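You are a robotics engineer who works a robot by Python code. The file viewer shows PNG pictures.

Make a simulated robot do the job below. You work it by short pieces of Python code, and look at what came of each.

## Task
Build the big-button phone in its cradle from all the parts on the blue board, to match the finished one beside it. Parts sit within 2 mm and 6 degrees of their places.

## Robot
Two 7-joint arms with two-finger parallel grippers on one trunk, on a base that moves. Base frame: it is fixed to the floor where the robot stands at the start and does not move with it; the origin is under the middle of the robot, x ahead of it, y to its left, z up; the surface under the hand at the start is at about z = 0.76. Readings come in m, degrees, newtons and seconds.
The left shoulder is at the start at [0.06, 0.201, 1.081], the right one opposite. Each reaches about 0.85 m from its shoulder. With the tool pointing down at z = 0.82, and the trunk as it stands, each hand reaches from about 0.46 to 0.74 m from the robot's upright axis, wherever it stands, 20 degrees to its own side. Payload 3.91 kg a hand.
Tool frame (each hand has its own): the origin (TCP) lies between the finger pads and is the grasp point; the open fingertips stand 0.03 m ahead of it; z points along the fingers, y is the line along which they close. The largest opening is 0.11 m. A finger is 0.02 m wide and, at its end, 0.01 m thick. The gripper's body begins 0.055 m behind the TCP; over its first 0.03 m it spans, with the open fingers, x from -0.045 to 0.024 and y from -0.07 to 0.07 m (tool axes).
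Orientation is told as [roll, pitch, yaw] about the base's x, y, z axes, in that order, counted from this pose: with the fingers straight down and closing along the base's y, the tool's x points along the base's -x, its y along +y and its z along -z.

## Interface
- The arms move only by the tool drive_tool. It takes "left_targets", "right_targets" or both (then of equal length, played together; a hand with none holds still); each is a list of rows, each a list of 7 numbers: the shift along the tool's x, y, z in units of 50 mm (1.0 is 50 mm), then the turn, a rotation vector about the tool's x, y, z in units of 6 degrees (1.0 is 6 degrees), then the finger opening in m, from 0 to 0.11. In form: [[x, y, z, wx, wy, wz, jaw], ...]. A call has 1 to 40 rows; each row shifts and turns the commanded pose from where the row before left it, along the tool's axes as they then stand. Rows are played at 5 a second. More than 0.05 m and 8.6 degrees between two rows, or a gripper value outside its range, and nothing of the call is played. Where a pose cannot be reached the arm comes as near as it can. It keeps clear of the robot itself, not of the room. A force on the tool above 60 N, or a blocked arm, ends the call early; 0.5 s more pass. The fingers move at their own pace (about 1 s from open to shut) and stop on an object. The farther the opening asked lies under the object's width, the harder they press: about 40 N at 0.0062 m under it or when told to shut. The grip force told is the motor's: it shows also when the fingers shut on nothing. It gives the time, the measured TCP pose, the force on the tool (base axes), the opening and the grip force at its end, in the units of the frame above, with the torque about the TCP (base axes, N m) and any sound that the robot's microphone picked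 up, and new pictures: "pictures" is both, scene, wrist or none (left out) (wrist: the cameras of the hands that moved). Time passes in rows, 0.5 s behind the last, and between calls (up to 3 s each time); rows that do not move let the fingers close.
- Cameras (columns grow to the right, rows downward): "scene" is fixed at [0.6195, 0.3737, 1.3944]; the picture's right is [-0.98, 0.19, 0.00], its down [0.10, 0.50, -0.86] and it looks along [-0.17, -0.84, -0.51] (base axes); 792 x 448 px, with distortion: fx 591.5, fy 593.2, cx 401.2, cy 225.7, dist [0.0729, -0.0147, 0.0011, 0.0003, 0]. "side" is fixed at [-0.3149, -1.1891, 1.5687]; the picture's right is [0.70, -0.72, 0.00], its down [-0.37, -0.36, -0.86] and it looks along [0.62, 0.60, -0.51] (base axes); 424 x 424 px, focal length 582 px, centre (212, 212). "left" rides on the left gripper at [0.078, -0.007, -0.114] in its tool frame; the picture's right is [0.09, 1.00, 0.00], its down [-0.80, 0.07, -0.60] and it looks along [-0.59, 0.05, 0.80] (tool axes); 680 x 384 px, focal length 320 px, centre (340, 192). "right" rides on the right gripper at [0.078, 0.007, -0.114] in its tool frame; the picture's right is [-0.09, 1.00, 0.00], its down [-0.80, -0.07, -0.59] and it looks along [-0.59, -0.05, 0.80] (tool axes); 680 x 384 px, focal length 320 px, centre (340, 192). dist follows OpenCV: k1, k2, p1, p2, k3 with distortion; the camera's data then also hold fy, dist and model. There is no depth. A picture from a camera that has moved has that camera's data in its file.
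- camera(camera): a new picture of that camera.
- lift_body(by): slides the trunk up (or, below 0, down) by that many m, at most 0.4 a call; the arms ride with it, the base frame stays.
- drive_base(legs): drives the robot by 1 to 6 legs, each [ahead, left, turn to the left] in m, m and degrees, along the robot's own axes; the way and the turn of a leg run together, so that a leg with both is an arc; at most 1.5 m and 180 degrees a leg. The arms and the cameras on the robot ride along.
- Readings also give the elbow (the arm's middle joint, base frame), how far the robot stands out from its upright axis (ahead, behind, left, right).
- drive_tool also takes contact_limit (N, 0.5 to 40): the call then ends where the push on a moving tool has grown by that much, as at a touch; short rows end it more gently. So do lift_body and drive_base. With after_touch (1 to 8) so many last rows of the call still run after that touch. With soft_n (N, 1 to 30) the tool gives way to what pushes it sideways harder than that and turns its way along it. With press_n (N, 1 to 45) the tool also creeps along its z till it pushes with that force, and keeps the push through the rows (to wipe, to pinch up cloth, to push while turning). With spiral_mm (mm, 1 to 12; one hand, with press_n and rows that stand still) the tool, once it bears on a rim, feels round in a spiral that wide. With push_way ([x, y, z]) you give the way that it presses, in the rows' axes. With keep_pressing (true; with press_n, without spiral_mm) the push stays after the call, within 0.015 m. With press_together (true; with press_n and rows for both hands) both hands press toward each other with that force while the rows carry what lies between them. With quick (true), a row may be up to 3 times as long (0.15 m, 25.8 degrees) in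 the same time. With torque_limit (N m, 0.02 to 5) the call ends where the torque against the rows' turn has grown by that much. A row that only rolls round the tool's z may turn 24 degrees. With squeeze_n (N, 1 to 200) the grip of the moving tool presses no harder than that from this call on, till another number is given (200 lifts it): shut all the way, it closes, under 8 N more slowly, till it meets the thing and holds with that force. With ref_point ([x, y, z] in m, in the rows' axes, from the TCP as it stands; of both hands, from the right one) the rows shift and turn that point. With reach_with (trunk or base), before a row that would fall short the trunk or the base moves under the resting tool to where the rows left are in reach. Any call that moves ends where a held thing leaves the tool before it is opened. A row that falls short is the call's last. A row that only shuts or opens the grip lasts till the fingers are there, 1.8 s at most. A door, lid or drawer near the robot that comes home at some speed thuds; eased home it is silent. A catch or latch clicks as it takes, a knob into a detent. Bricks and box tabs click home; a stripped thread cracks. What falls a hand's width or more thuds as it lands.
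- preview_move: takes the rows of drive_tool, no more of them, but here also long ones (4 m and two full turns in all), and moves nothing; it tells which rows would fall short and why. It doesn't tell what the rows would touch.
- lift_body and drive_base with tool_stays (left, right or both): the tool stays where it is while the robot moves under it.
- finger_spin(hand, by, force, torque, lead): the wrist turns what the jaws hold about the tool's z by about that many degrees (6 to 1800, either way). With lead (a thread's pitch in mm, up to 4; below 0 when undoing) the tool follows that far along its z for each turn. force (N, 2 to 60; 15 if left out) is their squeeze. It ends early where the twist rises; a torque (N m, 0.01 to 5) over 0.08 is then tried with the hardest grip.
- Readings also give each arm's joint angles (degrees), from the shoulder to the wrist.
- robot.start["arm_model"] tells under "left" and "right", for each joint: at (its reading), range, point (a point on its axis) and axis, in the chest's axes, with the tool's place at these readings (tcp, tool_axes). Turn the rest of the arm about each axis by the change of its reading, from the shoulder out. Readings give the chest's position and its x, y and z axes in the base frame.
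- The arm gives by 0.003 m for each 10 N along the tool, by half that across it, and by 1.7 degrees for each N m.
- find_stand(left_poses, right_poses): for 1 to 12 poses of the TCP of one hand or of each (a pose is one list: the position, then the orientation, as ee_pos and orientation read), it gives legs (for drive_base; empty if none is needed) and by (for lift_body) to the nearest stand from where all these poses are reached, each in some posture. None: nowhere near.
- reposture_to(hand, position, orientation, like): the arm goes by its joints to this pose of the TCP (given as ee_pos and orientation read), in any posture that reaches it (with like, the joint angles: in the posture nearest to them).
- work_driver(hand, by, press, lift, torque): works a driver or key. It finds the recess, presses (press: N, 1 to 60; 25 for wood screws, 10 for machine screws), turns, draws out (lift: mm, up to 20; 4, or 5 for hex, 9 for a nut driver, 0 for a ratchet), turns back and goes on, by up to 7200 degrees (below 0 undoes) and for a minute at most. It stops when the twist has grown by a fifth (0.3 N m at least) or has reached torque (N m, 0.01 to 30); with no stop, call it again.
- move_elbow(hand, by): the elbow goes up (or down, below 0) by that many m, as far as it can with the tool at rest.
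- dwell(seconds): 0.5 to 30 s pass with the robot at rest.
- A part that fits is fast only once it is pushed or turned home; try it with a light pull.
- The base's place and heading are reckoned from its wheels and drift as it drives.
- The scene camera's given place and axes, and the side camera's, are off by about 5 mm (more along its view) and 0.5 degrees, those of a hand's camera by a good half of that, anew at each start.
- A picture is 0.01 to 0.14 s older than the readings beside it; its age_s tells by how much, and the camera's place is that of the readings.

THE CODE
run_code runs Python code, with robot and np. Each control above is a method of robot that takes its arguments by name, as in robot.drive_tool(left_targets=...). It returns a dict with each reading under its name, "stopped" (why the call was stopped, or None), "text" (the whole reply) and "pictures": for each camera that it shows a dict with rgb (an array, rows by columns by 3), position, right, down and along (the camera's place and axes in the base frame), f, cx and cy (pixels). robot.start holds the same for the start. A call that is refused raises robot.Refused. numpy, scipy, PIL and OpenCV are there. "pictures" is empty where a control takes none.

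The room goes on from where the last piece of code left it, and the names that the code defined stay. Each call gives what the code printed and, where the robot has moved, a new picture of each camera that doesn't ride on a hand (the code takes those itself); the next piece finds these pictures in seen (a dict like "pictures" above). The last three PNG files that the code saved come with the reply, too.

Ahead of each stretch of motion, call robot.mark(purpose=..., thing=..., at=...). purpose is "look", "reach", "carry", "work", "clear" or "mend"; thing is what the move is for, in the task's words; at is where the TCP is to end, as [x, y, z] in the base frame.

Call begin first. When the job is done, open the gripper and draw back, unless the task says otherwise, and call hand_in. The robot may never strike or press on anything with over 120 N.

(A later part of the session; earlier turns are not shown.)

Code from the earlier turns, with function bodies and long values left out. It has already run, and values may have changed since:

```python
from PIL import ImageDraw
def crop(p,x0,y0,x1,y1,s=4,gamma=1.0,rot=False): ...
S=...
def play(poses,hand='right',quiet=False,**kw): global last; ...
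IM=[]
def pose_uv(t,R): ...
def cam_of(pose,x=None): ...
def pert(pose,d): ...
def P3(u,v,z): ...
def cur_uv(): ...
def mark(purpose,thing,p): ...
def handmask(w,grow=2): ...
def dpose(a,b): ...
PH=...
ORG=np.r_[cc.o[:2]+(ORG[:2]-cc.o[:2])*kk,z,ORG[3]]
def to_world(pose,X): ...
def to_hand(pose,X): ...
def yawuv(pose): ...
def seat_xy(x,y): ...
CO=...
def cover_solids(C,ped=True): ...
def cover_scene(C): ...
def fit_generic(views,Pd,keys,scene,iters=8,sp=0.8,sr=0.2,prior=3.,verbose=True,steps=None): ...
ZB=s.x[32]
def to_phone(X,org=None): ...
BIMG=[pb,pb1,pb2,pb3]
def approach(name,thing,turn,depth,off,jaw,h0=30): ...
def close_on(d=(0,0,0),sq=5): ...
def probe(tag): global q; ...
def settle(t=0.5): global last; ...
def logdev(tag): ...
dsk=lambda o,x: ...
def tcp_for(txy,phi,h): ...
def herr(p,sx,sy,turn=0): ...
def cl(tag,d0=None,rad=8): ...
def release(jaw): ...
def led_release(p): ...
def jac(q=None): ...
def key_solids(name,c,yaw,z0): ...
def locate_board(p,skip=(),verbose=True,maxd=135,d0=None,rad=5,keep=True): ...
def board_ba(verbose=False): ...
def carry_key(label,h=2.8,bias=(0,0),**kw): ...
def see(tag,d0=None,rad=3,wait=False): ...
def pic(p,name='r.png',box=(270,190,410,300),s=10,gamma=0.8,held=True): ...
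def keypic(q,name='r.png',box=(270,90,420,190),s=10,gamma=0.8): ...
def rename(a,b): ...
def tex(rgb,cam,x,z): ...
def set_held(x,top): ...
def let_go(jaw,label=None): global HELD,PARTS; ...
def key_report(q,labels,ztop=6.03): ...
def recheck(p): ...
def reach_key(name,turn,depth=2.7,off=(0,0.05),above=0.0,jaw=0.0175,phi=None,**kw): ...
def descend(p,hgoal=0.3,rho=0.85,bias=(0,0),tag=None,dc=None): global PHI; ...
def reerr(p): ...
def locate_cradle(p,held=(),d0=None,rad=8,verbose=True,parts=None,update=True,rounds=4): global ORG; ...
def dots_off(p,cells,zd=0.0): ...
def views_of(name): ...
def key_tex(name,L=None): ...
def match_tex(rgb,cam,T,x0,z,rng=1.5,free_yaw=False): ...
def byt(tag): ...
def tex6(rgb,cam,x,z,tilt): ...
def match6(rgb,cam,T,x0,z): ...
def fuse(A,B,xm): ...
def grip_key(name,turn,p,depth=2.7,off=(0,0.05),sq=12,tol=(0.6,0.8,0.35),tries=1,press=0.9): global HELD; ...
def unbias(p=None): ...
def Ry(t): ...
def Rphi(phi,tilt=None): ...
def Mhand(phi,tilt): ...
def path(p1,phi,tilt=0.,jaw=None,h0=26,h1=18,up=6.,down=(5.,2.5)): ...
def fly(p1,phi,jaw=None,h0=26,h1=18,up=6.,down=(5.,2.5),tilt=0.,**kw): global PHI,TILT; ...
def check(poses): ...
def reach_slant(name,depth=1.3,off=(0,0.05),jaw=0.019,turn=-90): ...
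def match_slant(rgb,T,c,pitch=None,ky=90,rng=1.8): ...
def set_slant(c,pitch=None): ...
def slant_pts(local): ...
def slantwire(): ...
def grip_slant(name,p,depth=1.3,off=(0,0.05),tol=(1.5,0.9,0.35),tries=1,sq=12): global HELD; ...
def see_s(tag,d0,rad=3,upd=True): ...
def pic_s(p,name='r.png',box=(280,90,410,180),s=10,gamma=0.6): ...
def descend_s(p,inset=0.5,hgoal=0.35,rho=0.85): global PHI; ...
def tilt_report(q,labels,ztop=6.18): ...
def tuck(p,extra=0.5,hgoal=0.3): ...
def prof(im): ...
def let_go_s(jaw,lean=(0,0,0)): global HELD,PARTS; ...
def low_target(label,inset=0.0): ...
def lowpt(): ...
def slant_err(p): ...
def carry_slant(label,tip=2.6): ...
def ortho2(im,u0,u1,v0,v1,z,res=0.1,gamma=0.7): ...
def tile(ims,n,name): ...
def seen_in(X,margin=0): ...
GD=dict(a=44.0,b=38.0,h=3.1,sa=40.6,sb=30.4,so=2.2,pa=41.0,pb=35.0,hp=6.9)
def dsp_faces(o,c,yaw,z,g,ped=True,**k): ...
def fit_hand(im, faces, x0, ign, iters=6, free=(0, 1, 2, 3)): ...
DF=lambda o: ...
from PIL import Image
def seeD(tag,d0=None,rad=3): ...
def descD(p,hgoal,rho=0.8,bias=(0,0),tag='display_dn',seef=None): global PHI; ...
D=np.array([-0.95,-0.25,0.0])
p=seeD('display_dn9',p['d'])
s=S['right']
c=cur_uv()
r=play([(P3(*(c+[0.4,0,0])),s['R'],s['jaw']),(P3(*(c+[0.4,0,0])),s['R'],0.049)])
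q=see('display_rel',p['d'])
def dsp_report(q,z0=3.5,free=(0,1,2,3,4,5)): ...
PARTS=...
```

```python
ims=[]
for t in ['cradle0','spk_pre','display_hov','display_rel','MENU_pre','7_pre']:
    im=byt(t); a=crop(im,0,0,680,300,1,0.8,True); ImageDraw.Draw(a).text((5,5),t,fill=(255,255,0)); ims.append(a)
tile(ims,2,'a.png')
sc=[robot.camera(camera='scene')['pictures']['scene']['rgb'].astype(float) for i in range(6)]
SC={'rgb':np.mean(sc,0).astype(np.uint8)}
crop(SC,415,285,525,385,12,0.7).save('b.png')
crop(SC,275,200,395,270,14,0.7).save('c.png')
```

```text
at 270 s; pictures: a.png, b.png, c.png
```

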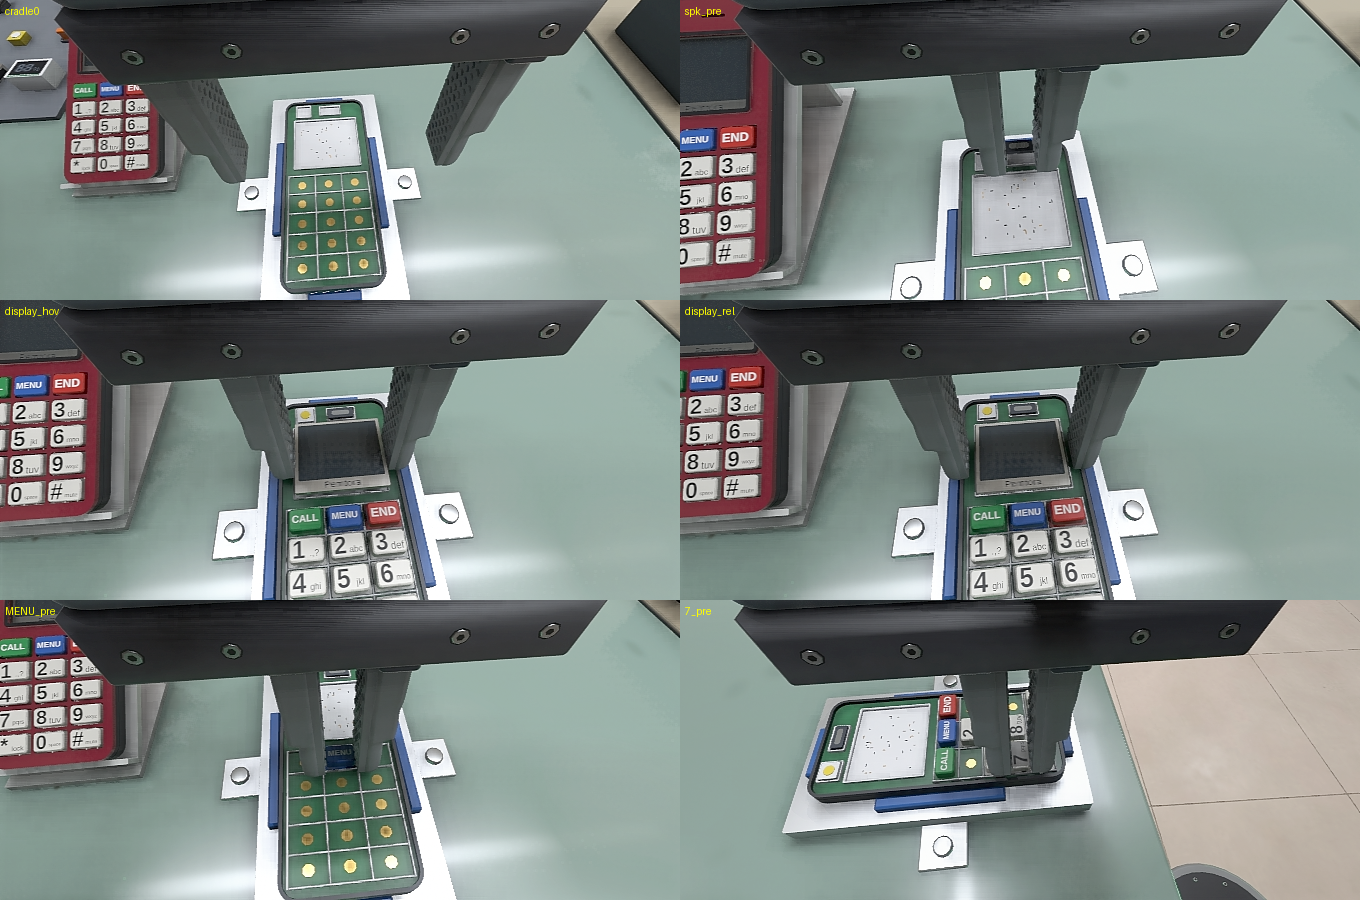

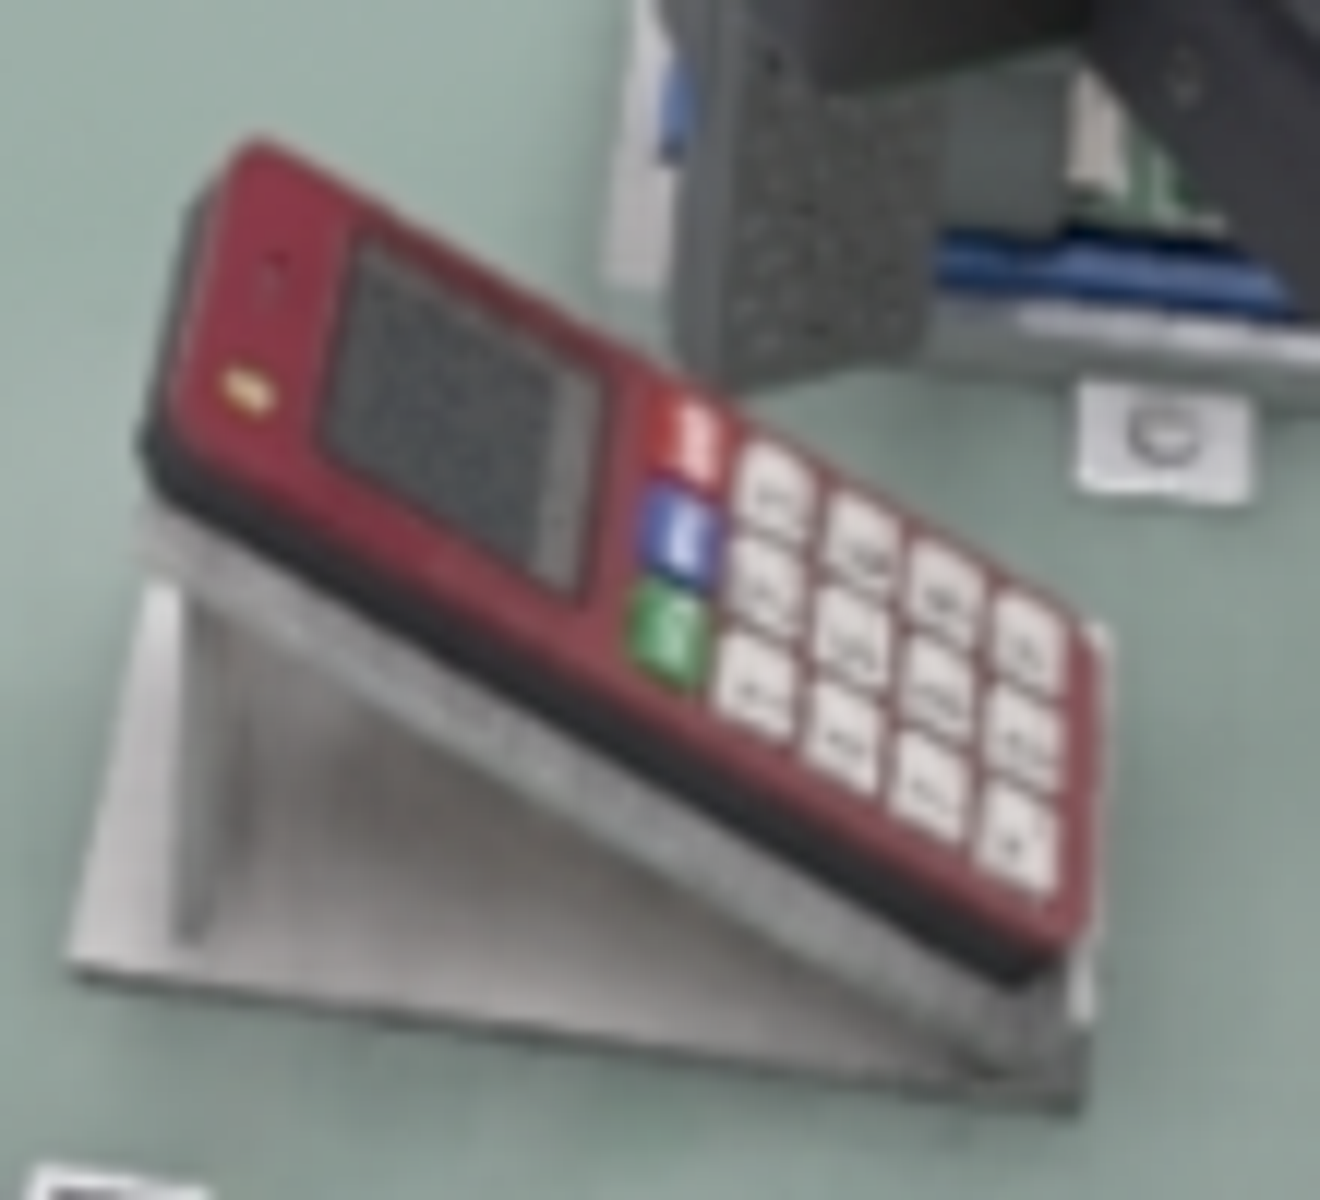

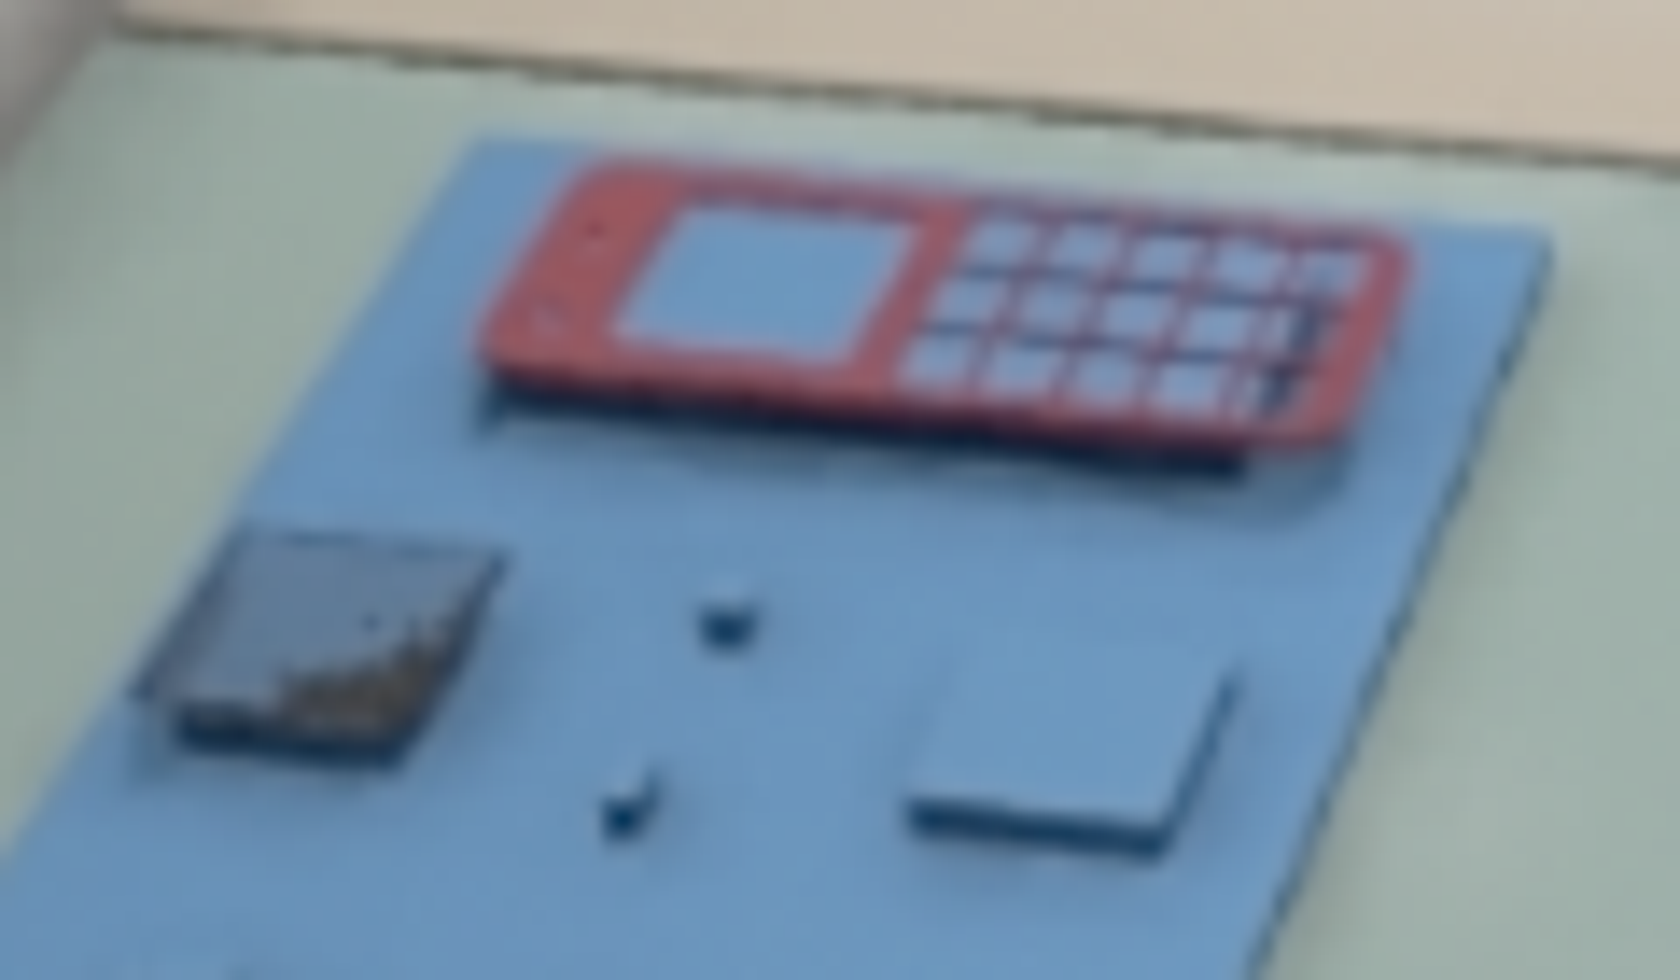

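```python
ims=[]
for t in ['spk_pre','spk_hover3','led_c1']:
    im=byt(t); a=crop(im,570,130,680,310,6,0.6,True); ImageDraw.Draw(a).text((5,5),t,fill=(255,255,0)); ims.append(a)
tile(ims,3,'a.png')
X=[[733+a,-451+b,776.8] for a in (-65,0,30,65) for b in (-30,30)]
print([(im['tag'],n) for im,n in seen_in(X) if n>=4])
X=[[796+a,-355+b,773] for a in (-23,23) for b in (-23,23)]
print([(im['tag'],n) for im,n in seen_in(X) if n>=3])
```

```text
[('board0', np.int64(6)), ('board1', np.int64(6)), ('board2', np.int64(4)), ('board3', np.int64(5)), ('led_pre', np.int64(5)), ('led_at', np.int64(4)), ('led_held', np.int64(4))]
[('board0', np.int64(3)), ('8_at', np.int64(3)), ('8_held', np.int64(3)), ('9_at', np.int64(4)), ('9_at2', np.int64(4)), ('9_held', np.int64(4))]
at 270 s; pictures: a.png
```

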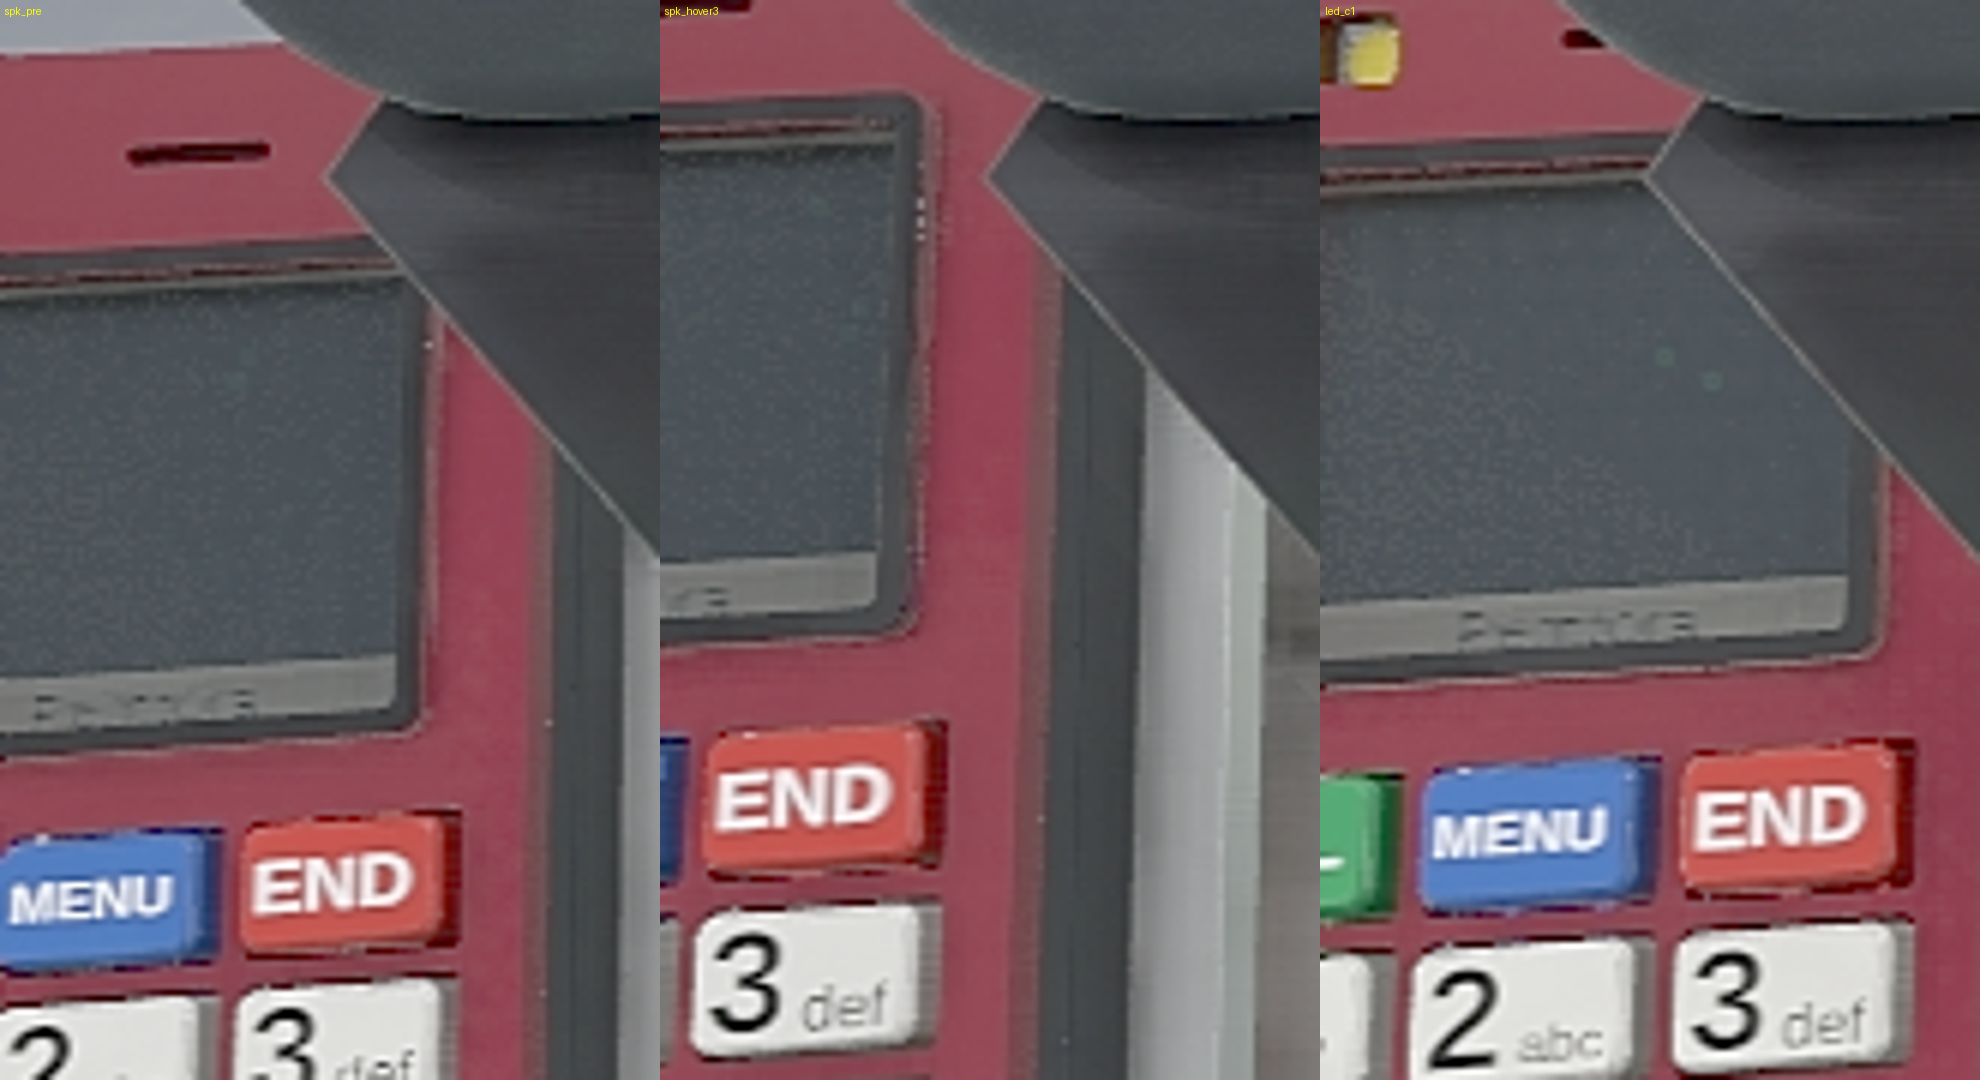

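```python
def autobox(im,X,pad=6):
    uv=cam_of(im['pose']).proj(np.array(X,float)); return (max(0,int(uv[:,0].min())-pad),max(0,int(uv[:,1].min())-pad),min(680,int(uv[:,0].max())+pad),min(384,int(uv[:,1].max())+pad))
XC_=[[733+a,-451+b,z] for a in (-66,66) for b in (-31,31) for z in (765,777)]
for t in [im['tag'] for im in BIMG]:
    im=[i for i in BIMG if i['tag']==t][-1]; b=autobox(im,XC_)
    if b[2]-b[0]>30 and b[3]-b[1]>30: print(t,b,round(yawuv(im['pose'])),im['pose'][0].round(0),end=' | ')
ims=[]
for t in ['display_at','led_at','9_at','board3']:
    im=[i for i in BIMG if i['tag']==t][-1]; ims.append(ortho2(im,660,805,-490,-408,776.8,res=0.17))
tile(ims,4,'a.png')
```

```text
board0 (8, 0, 221, 196) 0 [ 743. -315.  865.] | board1 (0, 0, 218, 236) -1 [ 746. -329.  818.] | board2 (0, 0, 214, 261) -1 [ 742. -330.  800.] | board3 (0, 0, 211, 269) -1 [ 741. -329.  794.] | led_pre (42, 0, 286, 241) -1 [ 742. -375.  811.] | led_at (21, 0, 281, 249) -1 [ 743. -373.  804.] | led_held (23, 0, 282, 249) -1 [ 743. -374.  804.] | 5_at (286, 345, 438, 384) -92 [ 741. -182.  805.] | 5_held (285, 345, 437, 384) -92 [ 742. -182.  806.] | 0_at (268, 293, 449, 367) -91 [ 737. -268.  805.] | 0_held (264, 291, 445, 366) -91 [ 740. -270.  806.] | 4_at (334, 315, 503, 383) -92 [ 689. -227.  807.] | 4_held (336, 319, 505, 384) -92 [ 689. -225.  805.] | END_at (232, 344, 384, 384) -92 [ 793. -188.  807.] | END_at2 (231, 345, 384, 384) -92 [ 793. -188.  806.] | END_held (232, 347, 385, 384) -92 [ 793. -188.  805.] | *_at (0, 29, 75, 273) -2 [ 739. -228.  805.] | *_at2 (0, 30, 76, 273) -2 [ 738. -227.  806.] | *_held (0, 25, 74, 271) -1 [ 739. -228.  806.] | CALL_at (329, 284, 517, 361) -92 [ 688. -273.  806.] | CALL_held (330, 285, 518, 361) -92 [ 687. -273.  805.] | 3_at (0, 138, 41, 342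) -1 [ 694. -183.  806.] | 3_held (0, 140, 40, 344) -1 [ 694. -183.  806.] | 9_at (0, 0, 93, 197) -1 [ 786. -272.  807.] | 9_at2 (0, 0, 93, 197) -1 [ 786. -273.  807.] | 9_held (0, 0, 93, 198) -1 [ 786. -273.  807.] | display_at (49, 101, 267, 304) -2 [ 692. -349.  803.] | display_held (49, 102, 268, 305) -2 [ 691. -349.  802.] |
at 270 s; pictures: a.png
```

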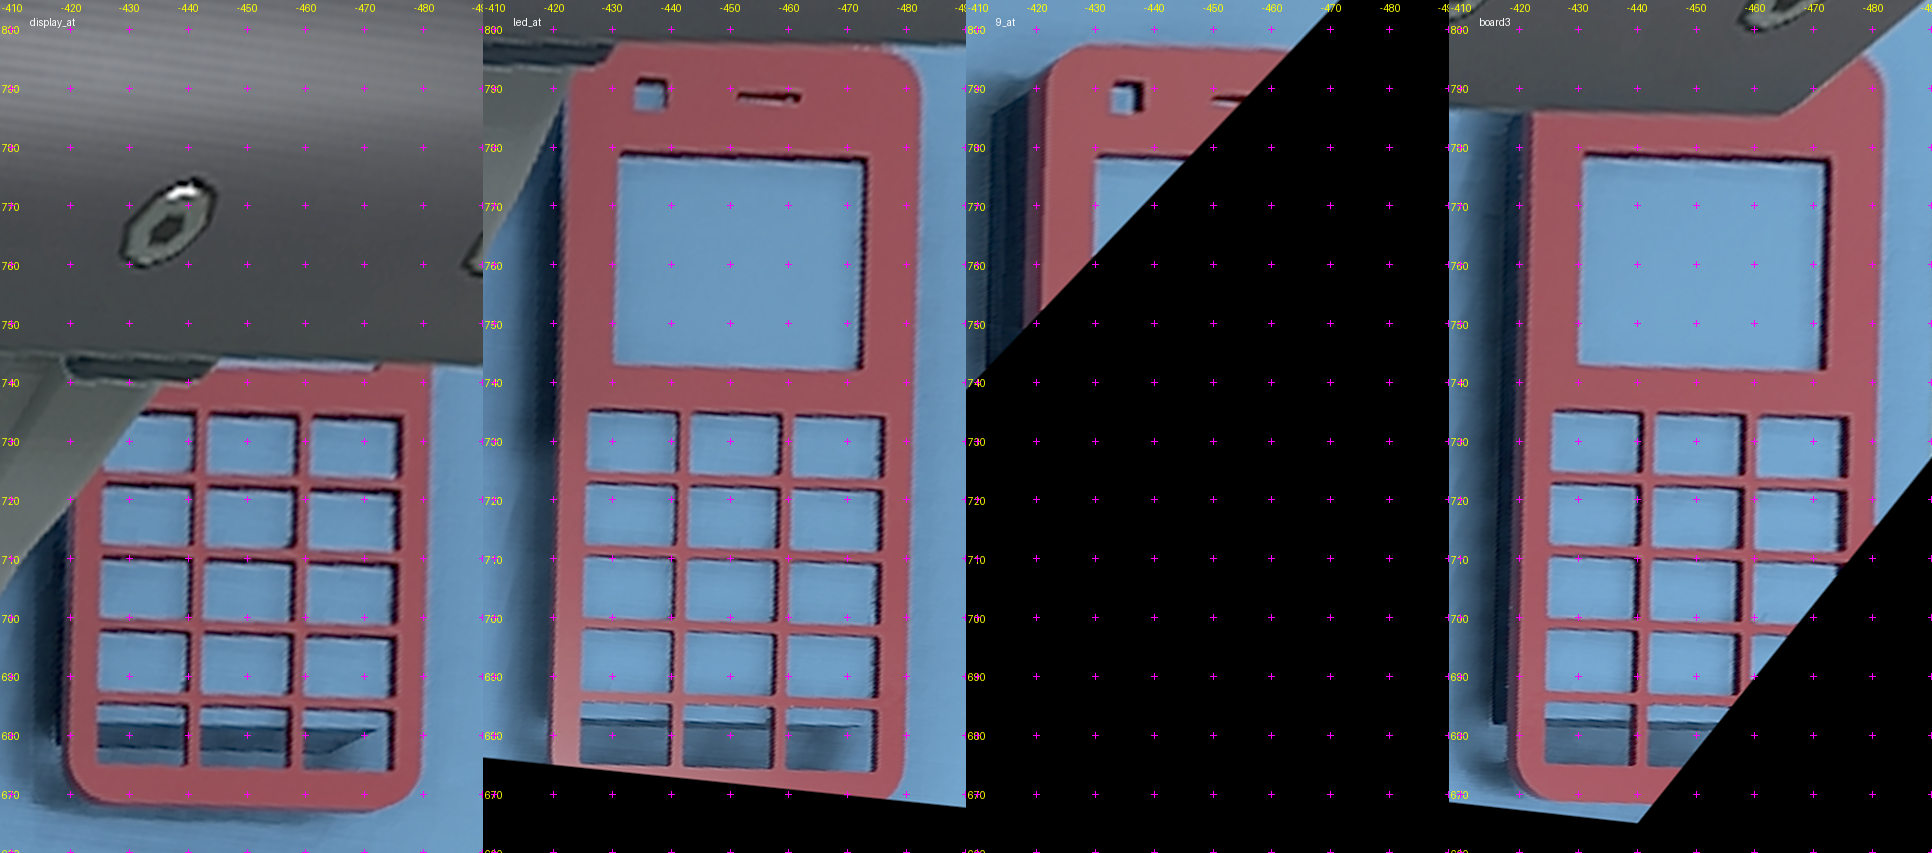

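```python
CO.update(u=732.95,v=-451.25,yaw=-1.57,z=776.8,L=129.7,W=59.6,r=8.0,t=1.4,hsk=2.2,pu=12.47,pv=17.47,ha=15.55,hb=10.6,kx=-28.2,wx=27.9,wL=37,wW=43,lx=55.8,ly=16,ll=5.5,sx=55.8,sy=-4.0,sL=2.0,sW=11.0,bx0=-50.5,bx1=54.,bW=56.)
print(ZB)
def cview(t):
    im=[i for i in BIMG if i['tag']==t][-1]; b=list(autobox(im,XC_,4)); b[3]=min(b[3],262)
    return dict(p=im,v=View(im['rgb'],b,handmask(im['w'])),d=dpose(im['pose'],pose_uv(*im['cmd'])))
CV=[cview(t) for t in ['display_at','led_at','board3','9_at','led_pre','*_at']]
import time; t0=time.time()
fit_generic(CV,CO,['u','v','yaw','z','L','W','hsk','t','bx0','bx1','bW','r'],cover_scene,iters=4)
print(time.time()-t0,{k:round(float(v),2) for k,v in CO.items()})
for w in CV[:2]: w['v'].fitcol(cam_of(pert(pose_uv(*w['p']['cmd']),w['d'])),cover_scene(CO))
CV[0]['v'].picture(3) if False else None
a=CV[0]['v'].picture(2); b=CV[1]['v'].picture(2); print(type(a))
```

```text
764.5631421902431
Traceback (most recent call last):
  File "code207", line 8, in <module>
    fit_generic(CV,CO,['u','v','yaw','z','L','W','hsk','t','bx0','bx1','bW','r'],cover_scene,iters=4)
    ~~~~~~~~~~~^^^^^^^^^^^^^^^^^^^^^^^^^^^^^^^^^^^^^^^^^^^^^^^^^^^^^^^^^^^^^^^^^^^^^^^^^^^^^^^^^^^^^^
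  File "code42", line 23, in fit_generic
    if w['p'].get('obs'): A,b=obs_normal(w['p'],base,w['d']); Hh[np.ix_(ip,ip)]+=A; g[ip]+=b
                              ~~~~~~~~~~^^^^^^^^^^^^^^^^^^^^
  File "code42", line 9, in obs_normal
    f=lambda d:((uv-cam_of(pert(base,d)).proj(pts))/sig).ravel(); r0=f(d)
                                                                     ~^^^
  File "code42", line 9, in <lambda>
    f=lambda d:((uv-cam_of(pert(base,d)).proj(pts))/sig).ravel(); r0=f(d)
                    ~~~~~~~~~~~~~~~~~~~~~~~~~^^^^^
ValueError: operands could not be broadcast together with shapes (0,) (3,)
at 270 s; pictures: none, as the robot has not moved
```

```python
def obs_normal(p,base,d,sig=0.06):
    d0=dpose(p['pose'],base); w=np.r_[[1/0.12**2]*3,[1/0.06**2]*3]
    return np.diag(w),w*(d0-d)
t0=time.time()
fit_generic(CV,CO,['u','v','yaw','z','L','W','hsk','t','bx0','bx1','bW','r'],cover_scene,iters=4)
print(time.time()-t0,{k:round(float(v),2) for k,v in CO.items()})
for w in CV[:2]: w['v'].fitcol(cam_of(pert(pose_uv(*w['p']['cmd']),w['d'])),cover_scene(CO))
a=CV[0]['v'].picture(3); b=CV[1]['v'].picture(2); print(type(a))
Image.fromarray(a).save('a.png') if isinstance(a,np.ndarray) else a.save('a.png')
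Image.fromarray(b).save('b.png') if isinstance(b,np.ndarray) else b.save('b.png')
```

```text
0 [0.271, 0.256, 0.401, 0.552, 0.259, 0.317] [732.89, -451.22, -1.55, 776.7, 129.87, 59.93, 1.98]
1 [0.213, 0.225, 0.258, 0.508, 0.222, 0.242] [732.85, -451.18, -1.58, 776.76, 129.75, 59.93, 2.17]
2 [0.213, 0.219, 0.239, 0.458, 0.215, 0.223] [732.86, -451.15, -1.59, 776.73, 129.7, 59.88, 2.32]
3 [0.21, 0.219, 0.231, 0.329, 0.215, 0.22] [732.86, -451.16, -1.61, 776.7, 129.65, 59.87, 2.39]
23.704588174819946 {'u': 732.86, 'v': -451.16, 'yaw': -1.61, 'z': 776.7, 'L': 129.65, 'W': 59.87, 'r': 7.66, 't': 1.23, 'hsk': 2.39, 'pu': 12.47, 'pv': 17.47, 'ha': 15.55, 'hb': 10.6, 'kx': -28.2, 'wx': 27.9, 'wL': 37.0, 'wW': 43.0, 'lx': 55.8, 'ly': 16.0, 'll': 5.5, 'sx': 55.8, 'sy': -4.0, 'sL': 2.0, 'sW': 11.0, 'bx0': -50.34, 'bx1': 55.64, 'bW': 55.84}
<class 'numpy.ndarray'>
at 270 s; pictures: a.png, b.png
```

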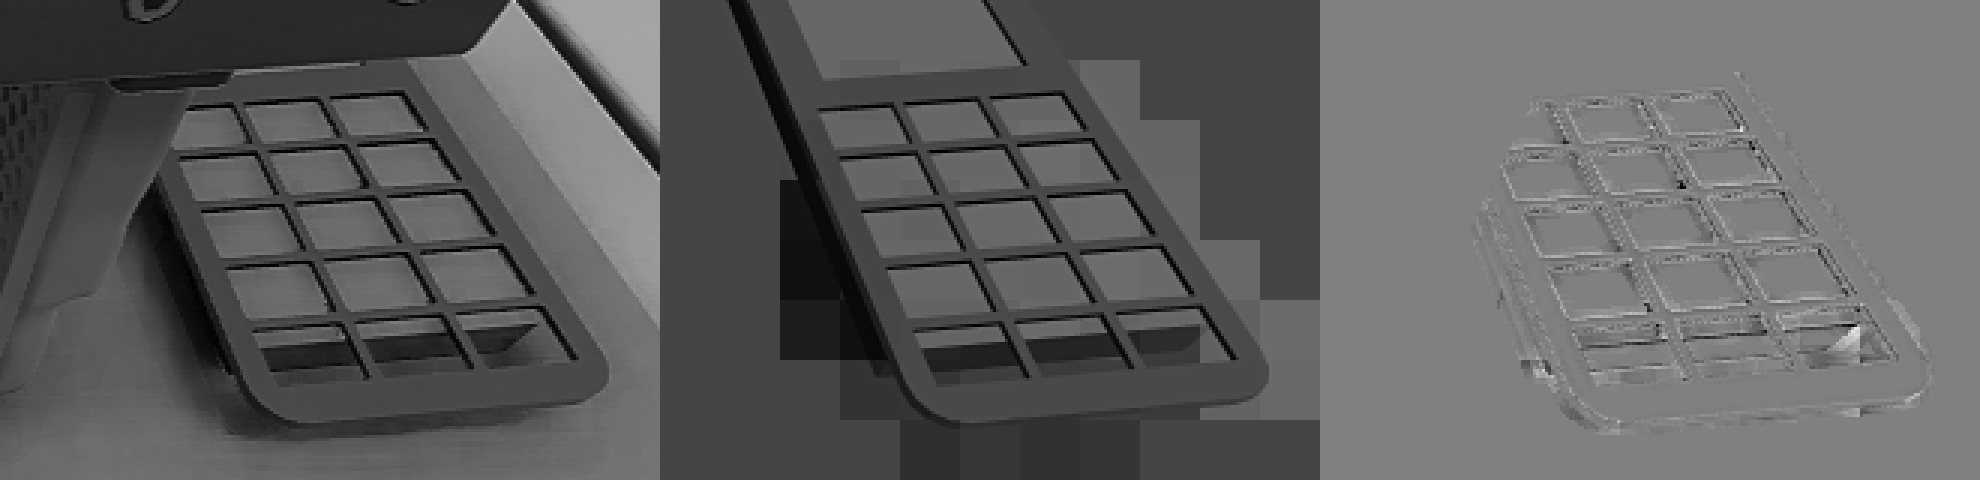

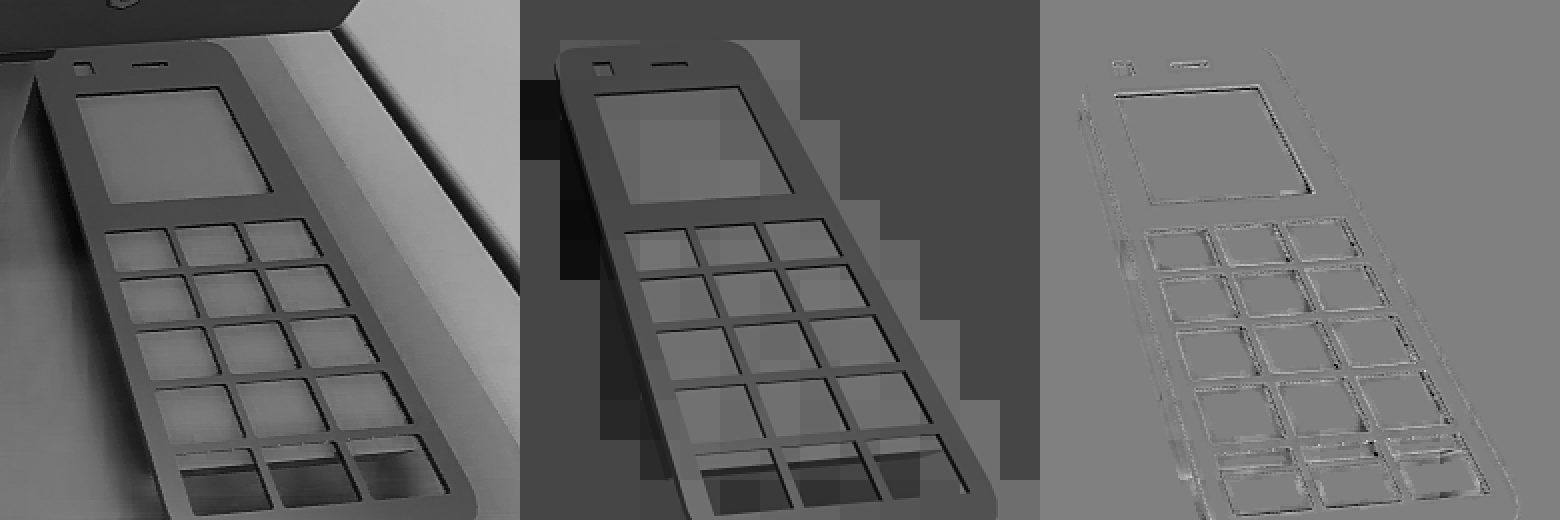

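```python
CO.update(zb=772.5,by=0.,bW=52.)
def cover_scene(C):
    blk=solid(place(rect(C['bx1']-C['bx0'],C['bW'])+[(C['bx1']+C['bx0'])/2,C['by']],[C['u'],C['v']],C['yaw']),765.0,C['zb'],'blk',(),C['yaw'])
    return [blk]+cover_solids(C)
t0=time.time()
fit_generic(CV,CO,['zb','by','bx0','bx1','bW','hsk','W','v','L','u'],cover_scene,iters=7,verbose=False)
print({k:round(float(v),2) for k,v in CO.items()})
fit_generic(CV,CO,['u','v','yaw','z','L','W','hsk','t','r','pu','pv','ha','hb','kx','wx','wL','wW'],cover_scene,iters=4)
print(time.time()-t0,{k:round(float(v),2) for k,v in CO.items()})
for w in CV: w['v'].fitcol(cam_of(pert(pose_uv(*w['p']['cmd']),w['d'])),cover_scene(CO))
Image.fromarray(CV[0]['v'].picture(3)).save('a.png'); Image.fromarray(CV[3]['v'].picture(5)).save('b.png')
```

```text
{'u': 732.85, 'v': -451.17, 'yaw': -1.61, 'z': 776.7, 'L': 129.65, 'W': 59.86, 'r': 7.66, 't': 1.23, 'hsk': 2.53, 'pu': 12.47, 'pv': 17.47, 'ha': 15.55, 'hb': 10.6, 'kx': -28.2, 'wx': 27.9, 'wL': 37.0, 'wW': 43.0, 'lx': 55.8, 'ly': 16.0, 'll': 5.5, 'sx': 55.8, 'sy': -4.0, 'sL': 2.0, 'sW': 11.0, 'bx0': -50.46, 'bx1': 56.4, 'bW': 50.82, 'zb': 774.97, 'by': 0.58}
0 [0.19, 0.219, 0.212, 0.146, 0.211, 0.138] [732.9, -451.16, -1.6, 776.62, 129.55, 59.83, 2.49]
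1 [0.168, 0.16, 0.155, 0.13, 0.155, 0.128] [732.9, -451.16, -1.58, 776.59, 129.51, 59.83, 2.46]
2 [0.166, 0.16, 0.152, 0.131, 0.155, 0.129] [732.9, -451.17, -1.59, 776.58, 129.46, 59.83, 2.47]
3 [0.167, 0.16, 0.152, 0.129, 0.154, 0.136] [732.9, -451.17, -1.58, 776.58, 129.46, 59.83, 2.49]
65.31726479530334 {'u': 732.9, 'v': -451.17, 'yaw': -1.58, 'z': 776.58, 'L': 129.46, 'W': 59.83, 'r': 7.57, 't': 1.31, 'hsk': 2.49, 'pu': 12.47, 'pv': 17.47, 'ha': 15.82, 'hb': 10.81, 'kx': -28.23, 'wx': 27.88, 'wL': 36.59, 'wW': 42.66, 'lx': 55.8, 'ly': 16.0, 'll': 5.5, 'sx': 55.8, 'sy': -4.0, 'sL': 2.0, 'sW': 11.0, 'bx0': -50.46, 'bx1': 56.4, 'bW': 50.82, 'zb': 774.97, 'by': 0.58}
at 270 s; pictures: a.png, b.png
```

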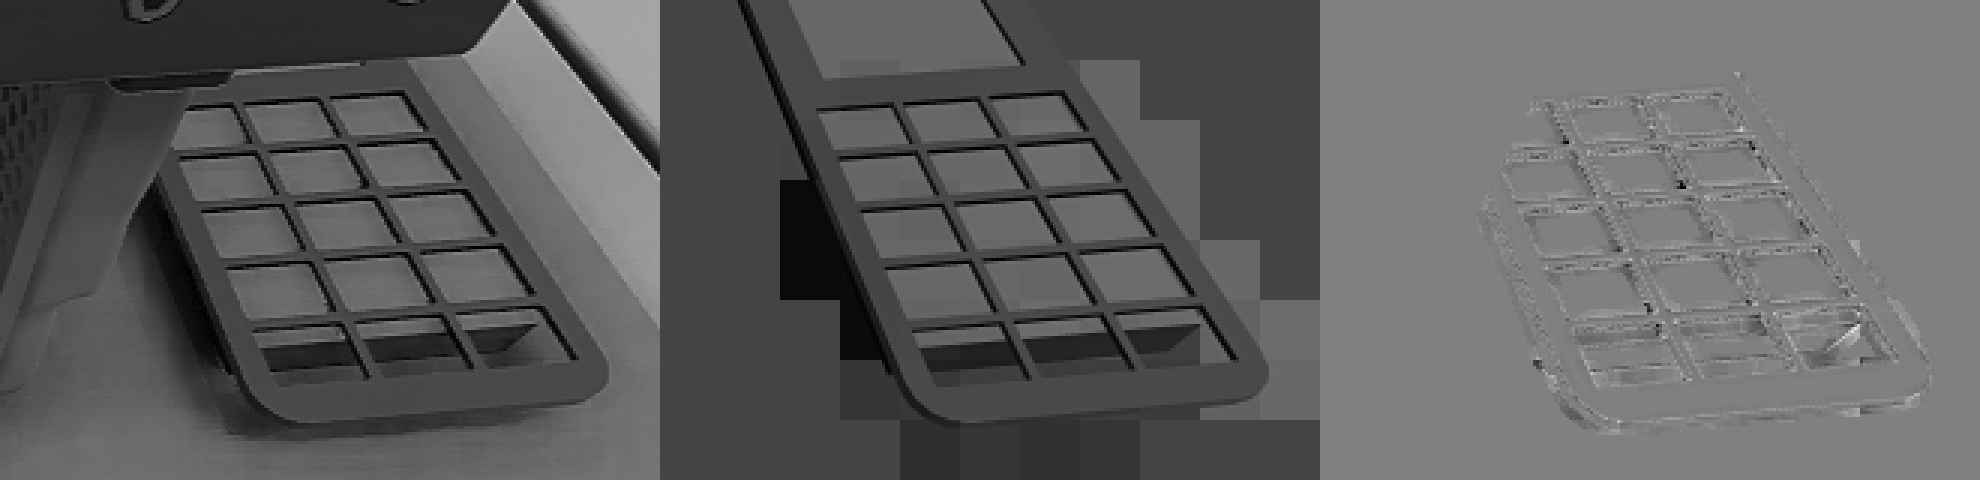

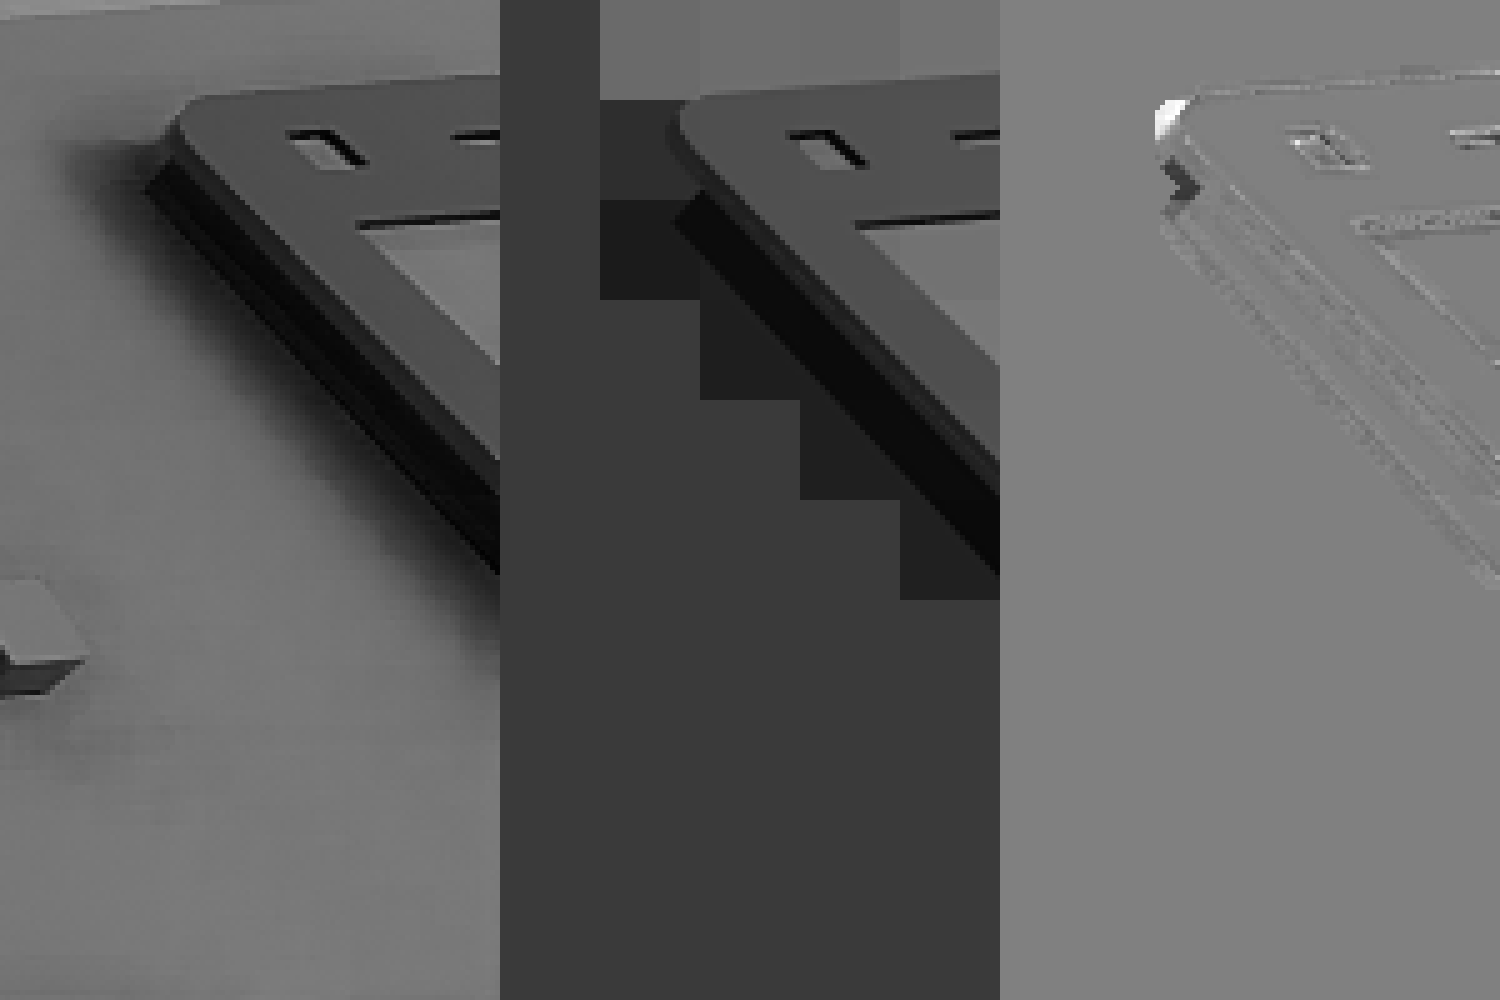

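```python
def avg(tags): return {'rgb':np.mean([byt(t)['rgb'].astype(float) for t in tags],0).astype(np.uint8)}
a=crop(byt('9_at'),0,90,80,190,11,0.45,True); b=crop(byt('*_at'),0,120,80,220,11,0.45,True)
tile([a,b],2,'a.png')
crop(byt('display_at'),60,110,230,190,11,0.5,True).save('b.png')
sd=[robot.camera(camera='side')['pictures']['side']['rgb'].astype(float) for i in range(8)]
SD={'rgb':np.mean(sd,0).astype(np.uint8)}; crop(SD,280,250,370,325,16,0.7).save('c.png')
```

```text
at 270 s; pictures: a.png, b.png, c.png
```

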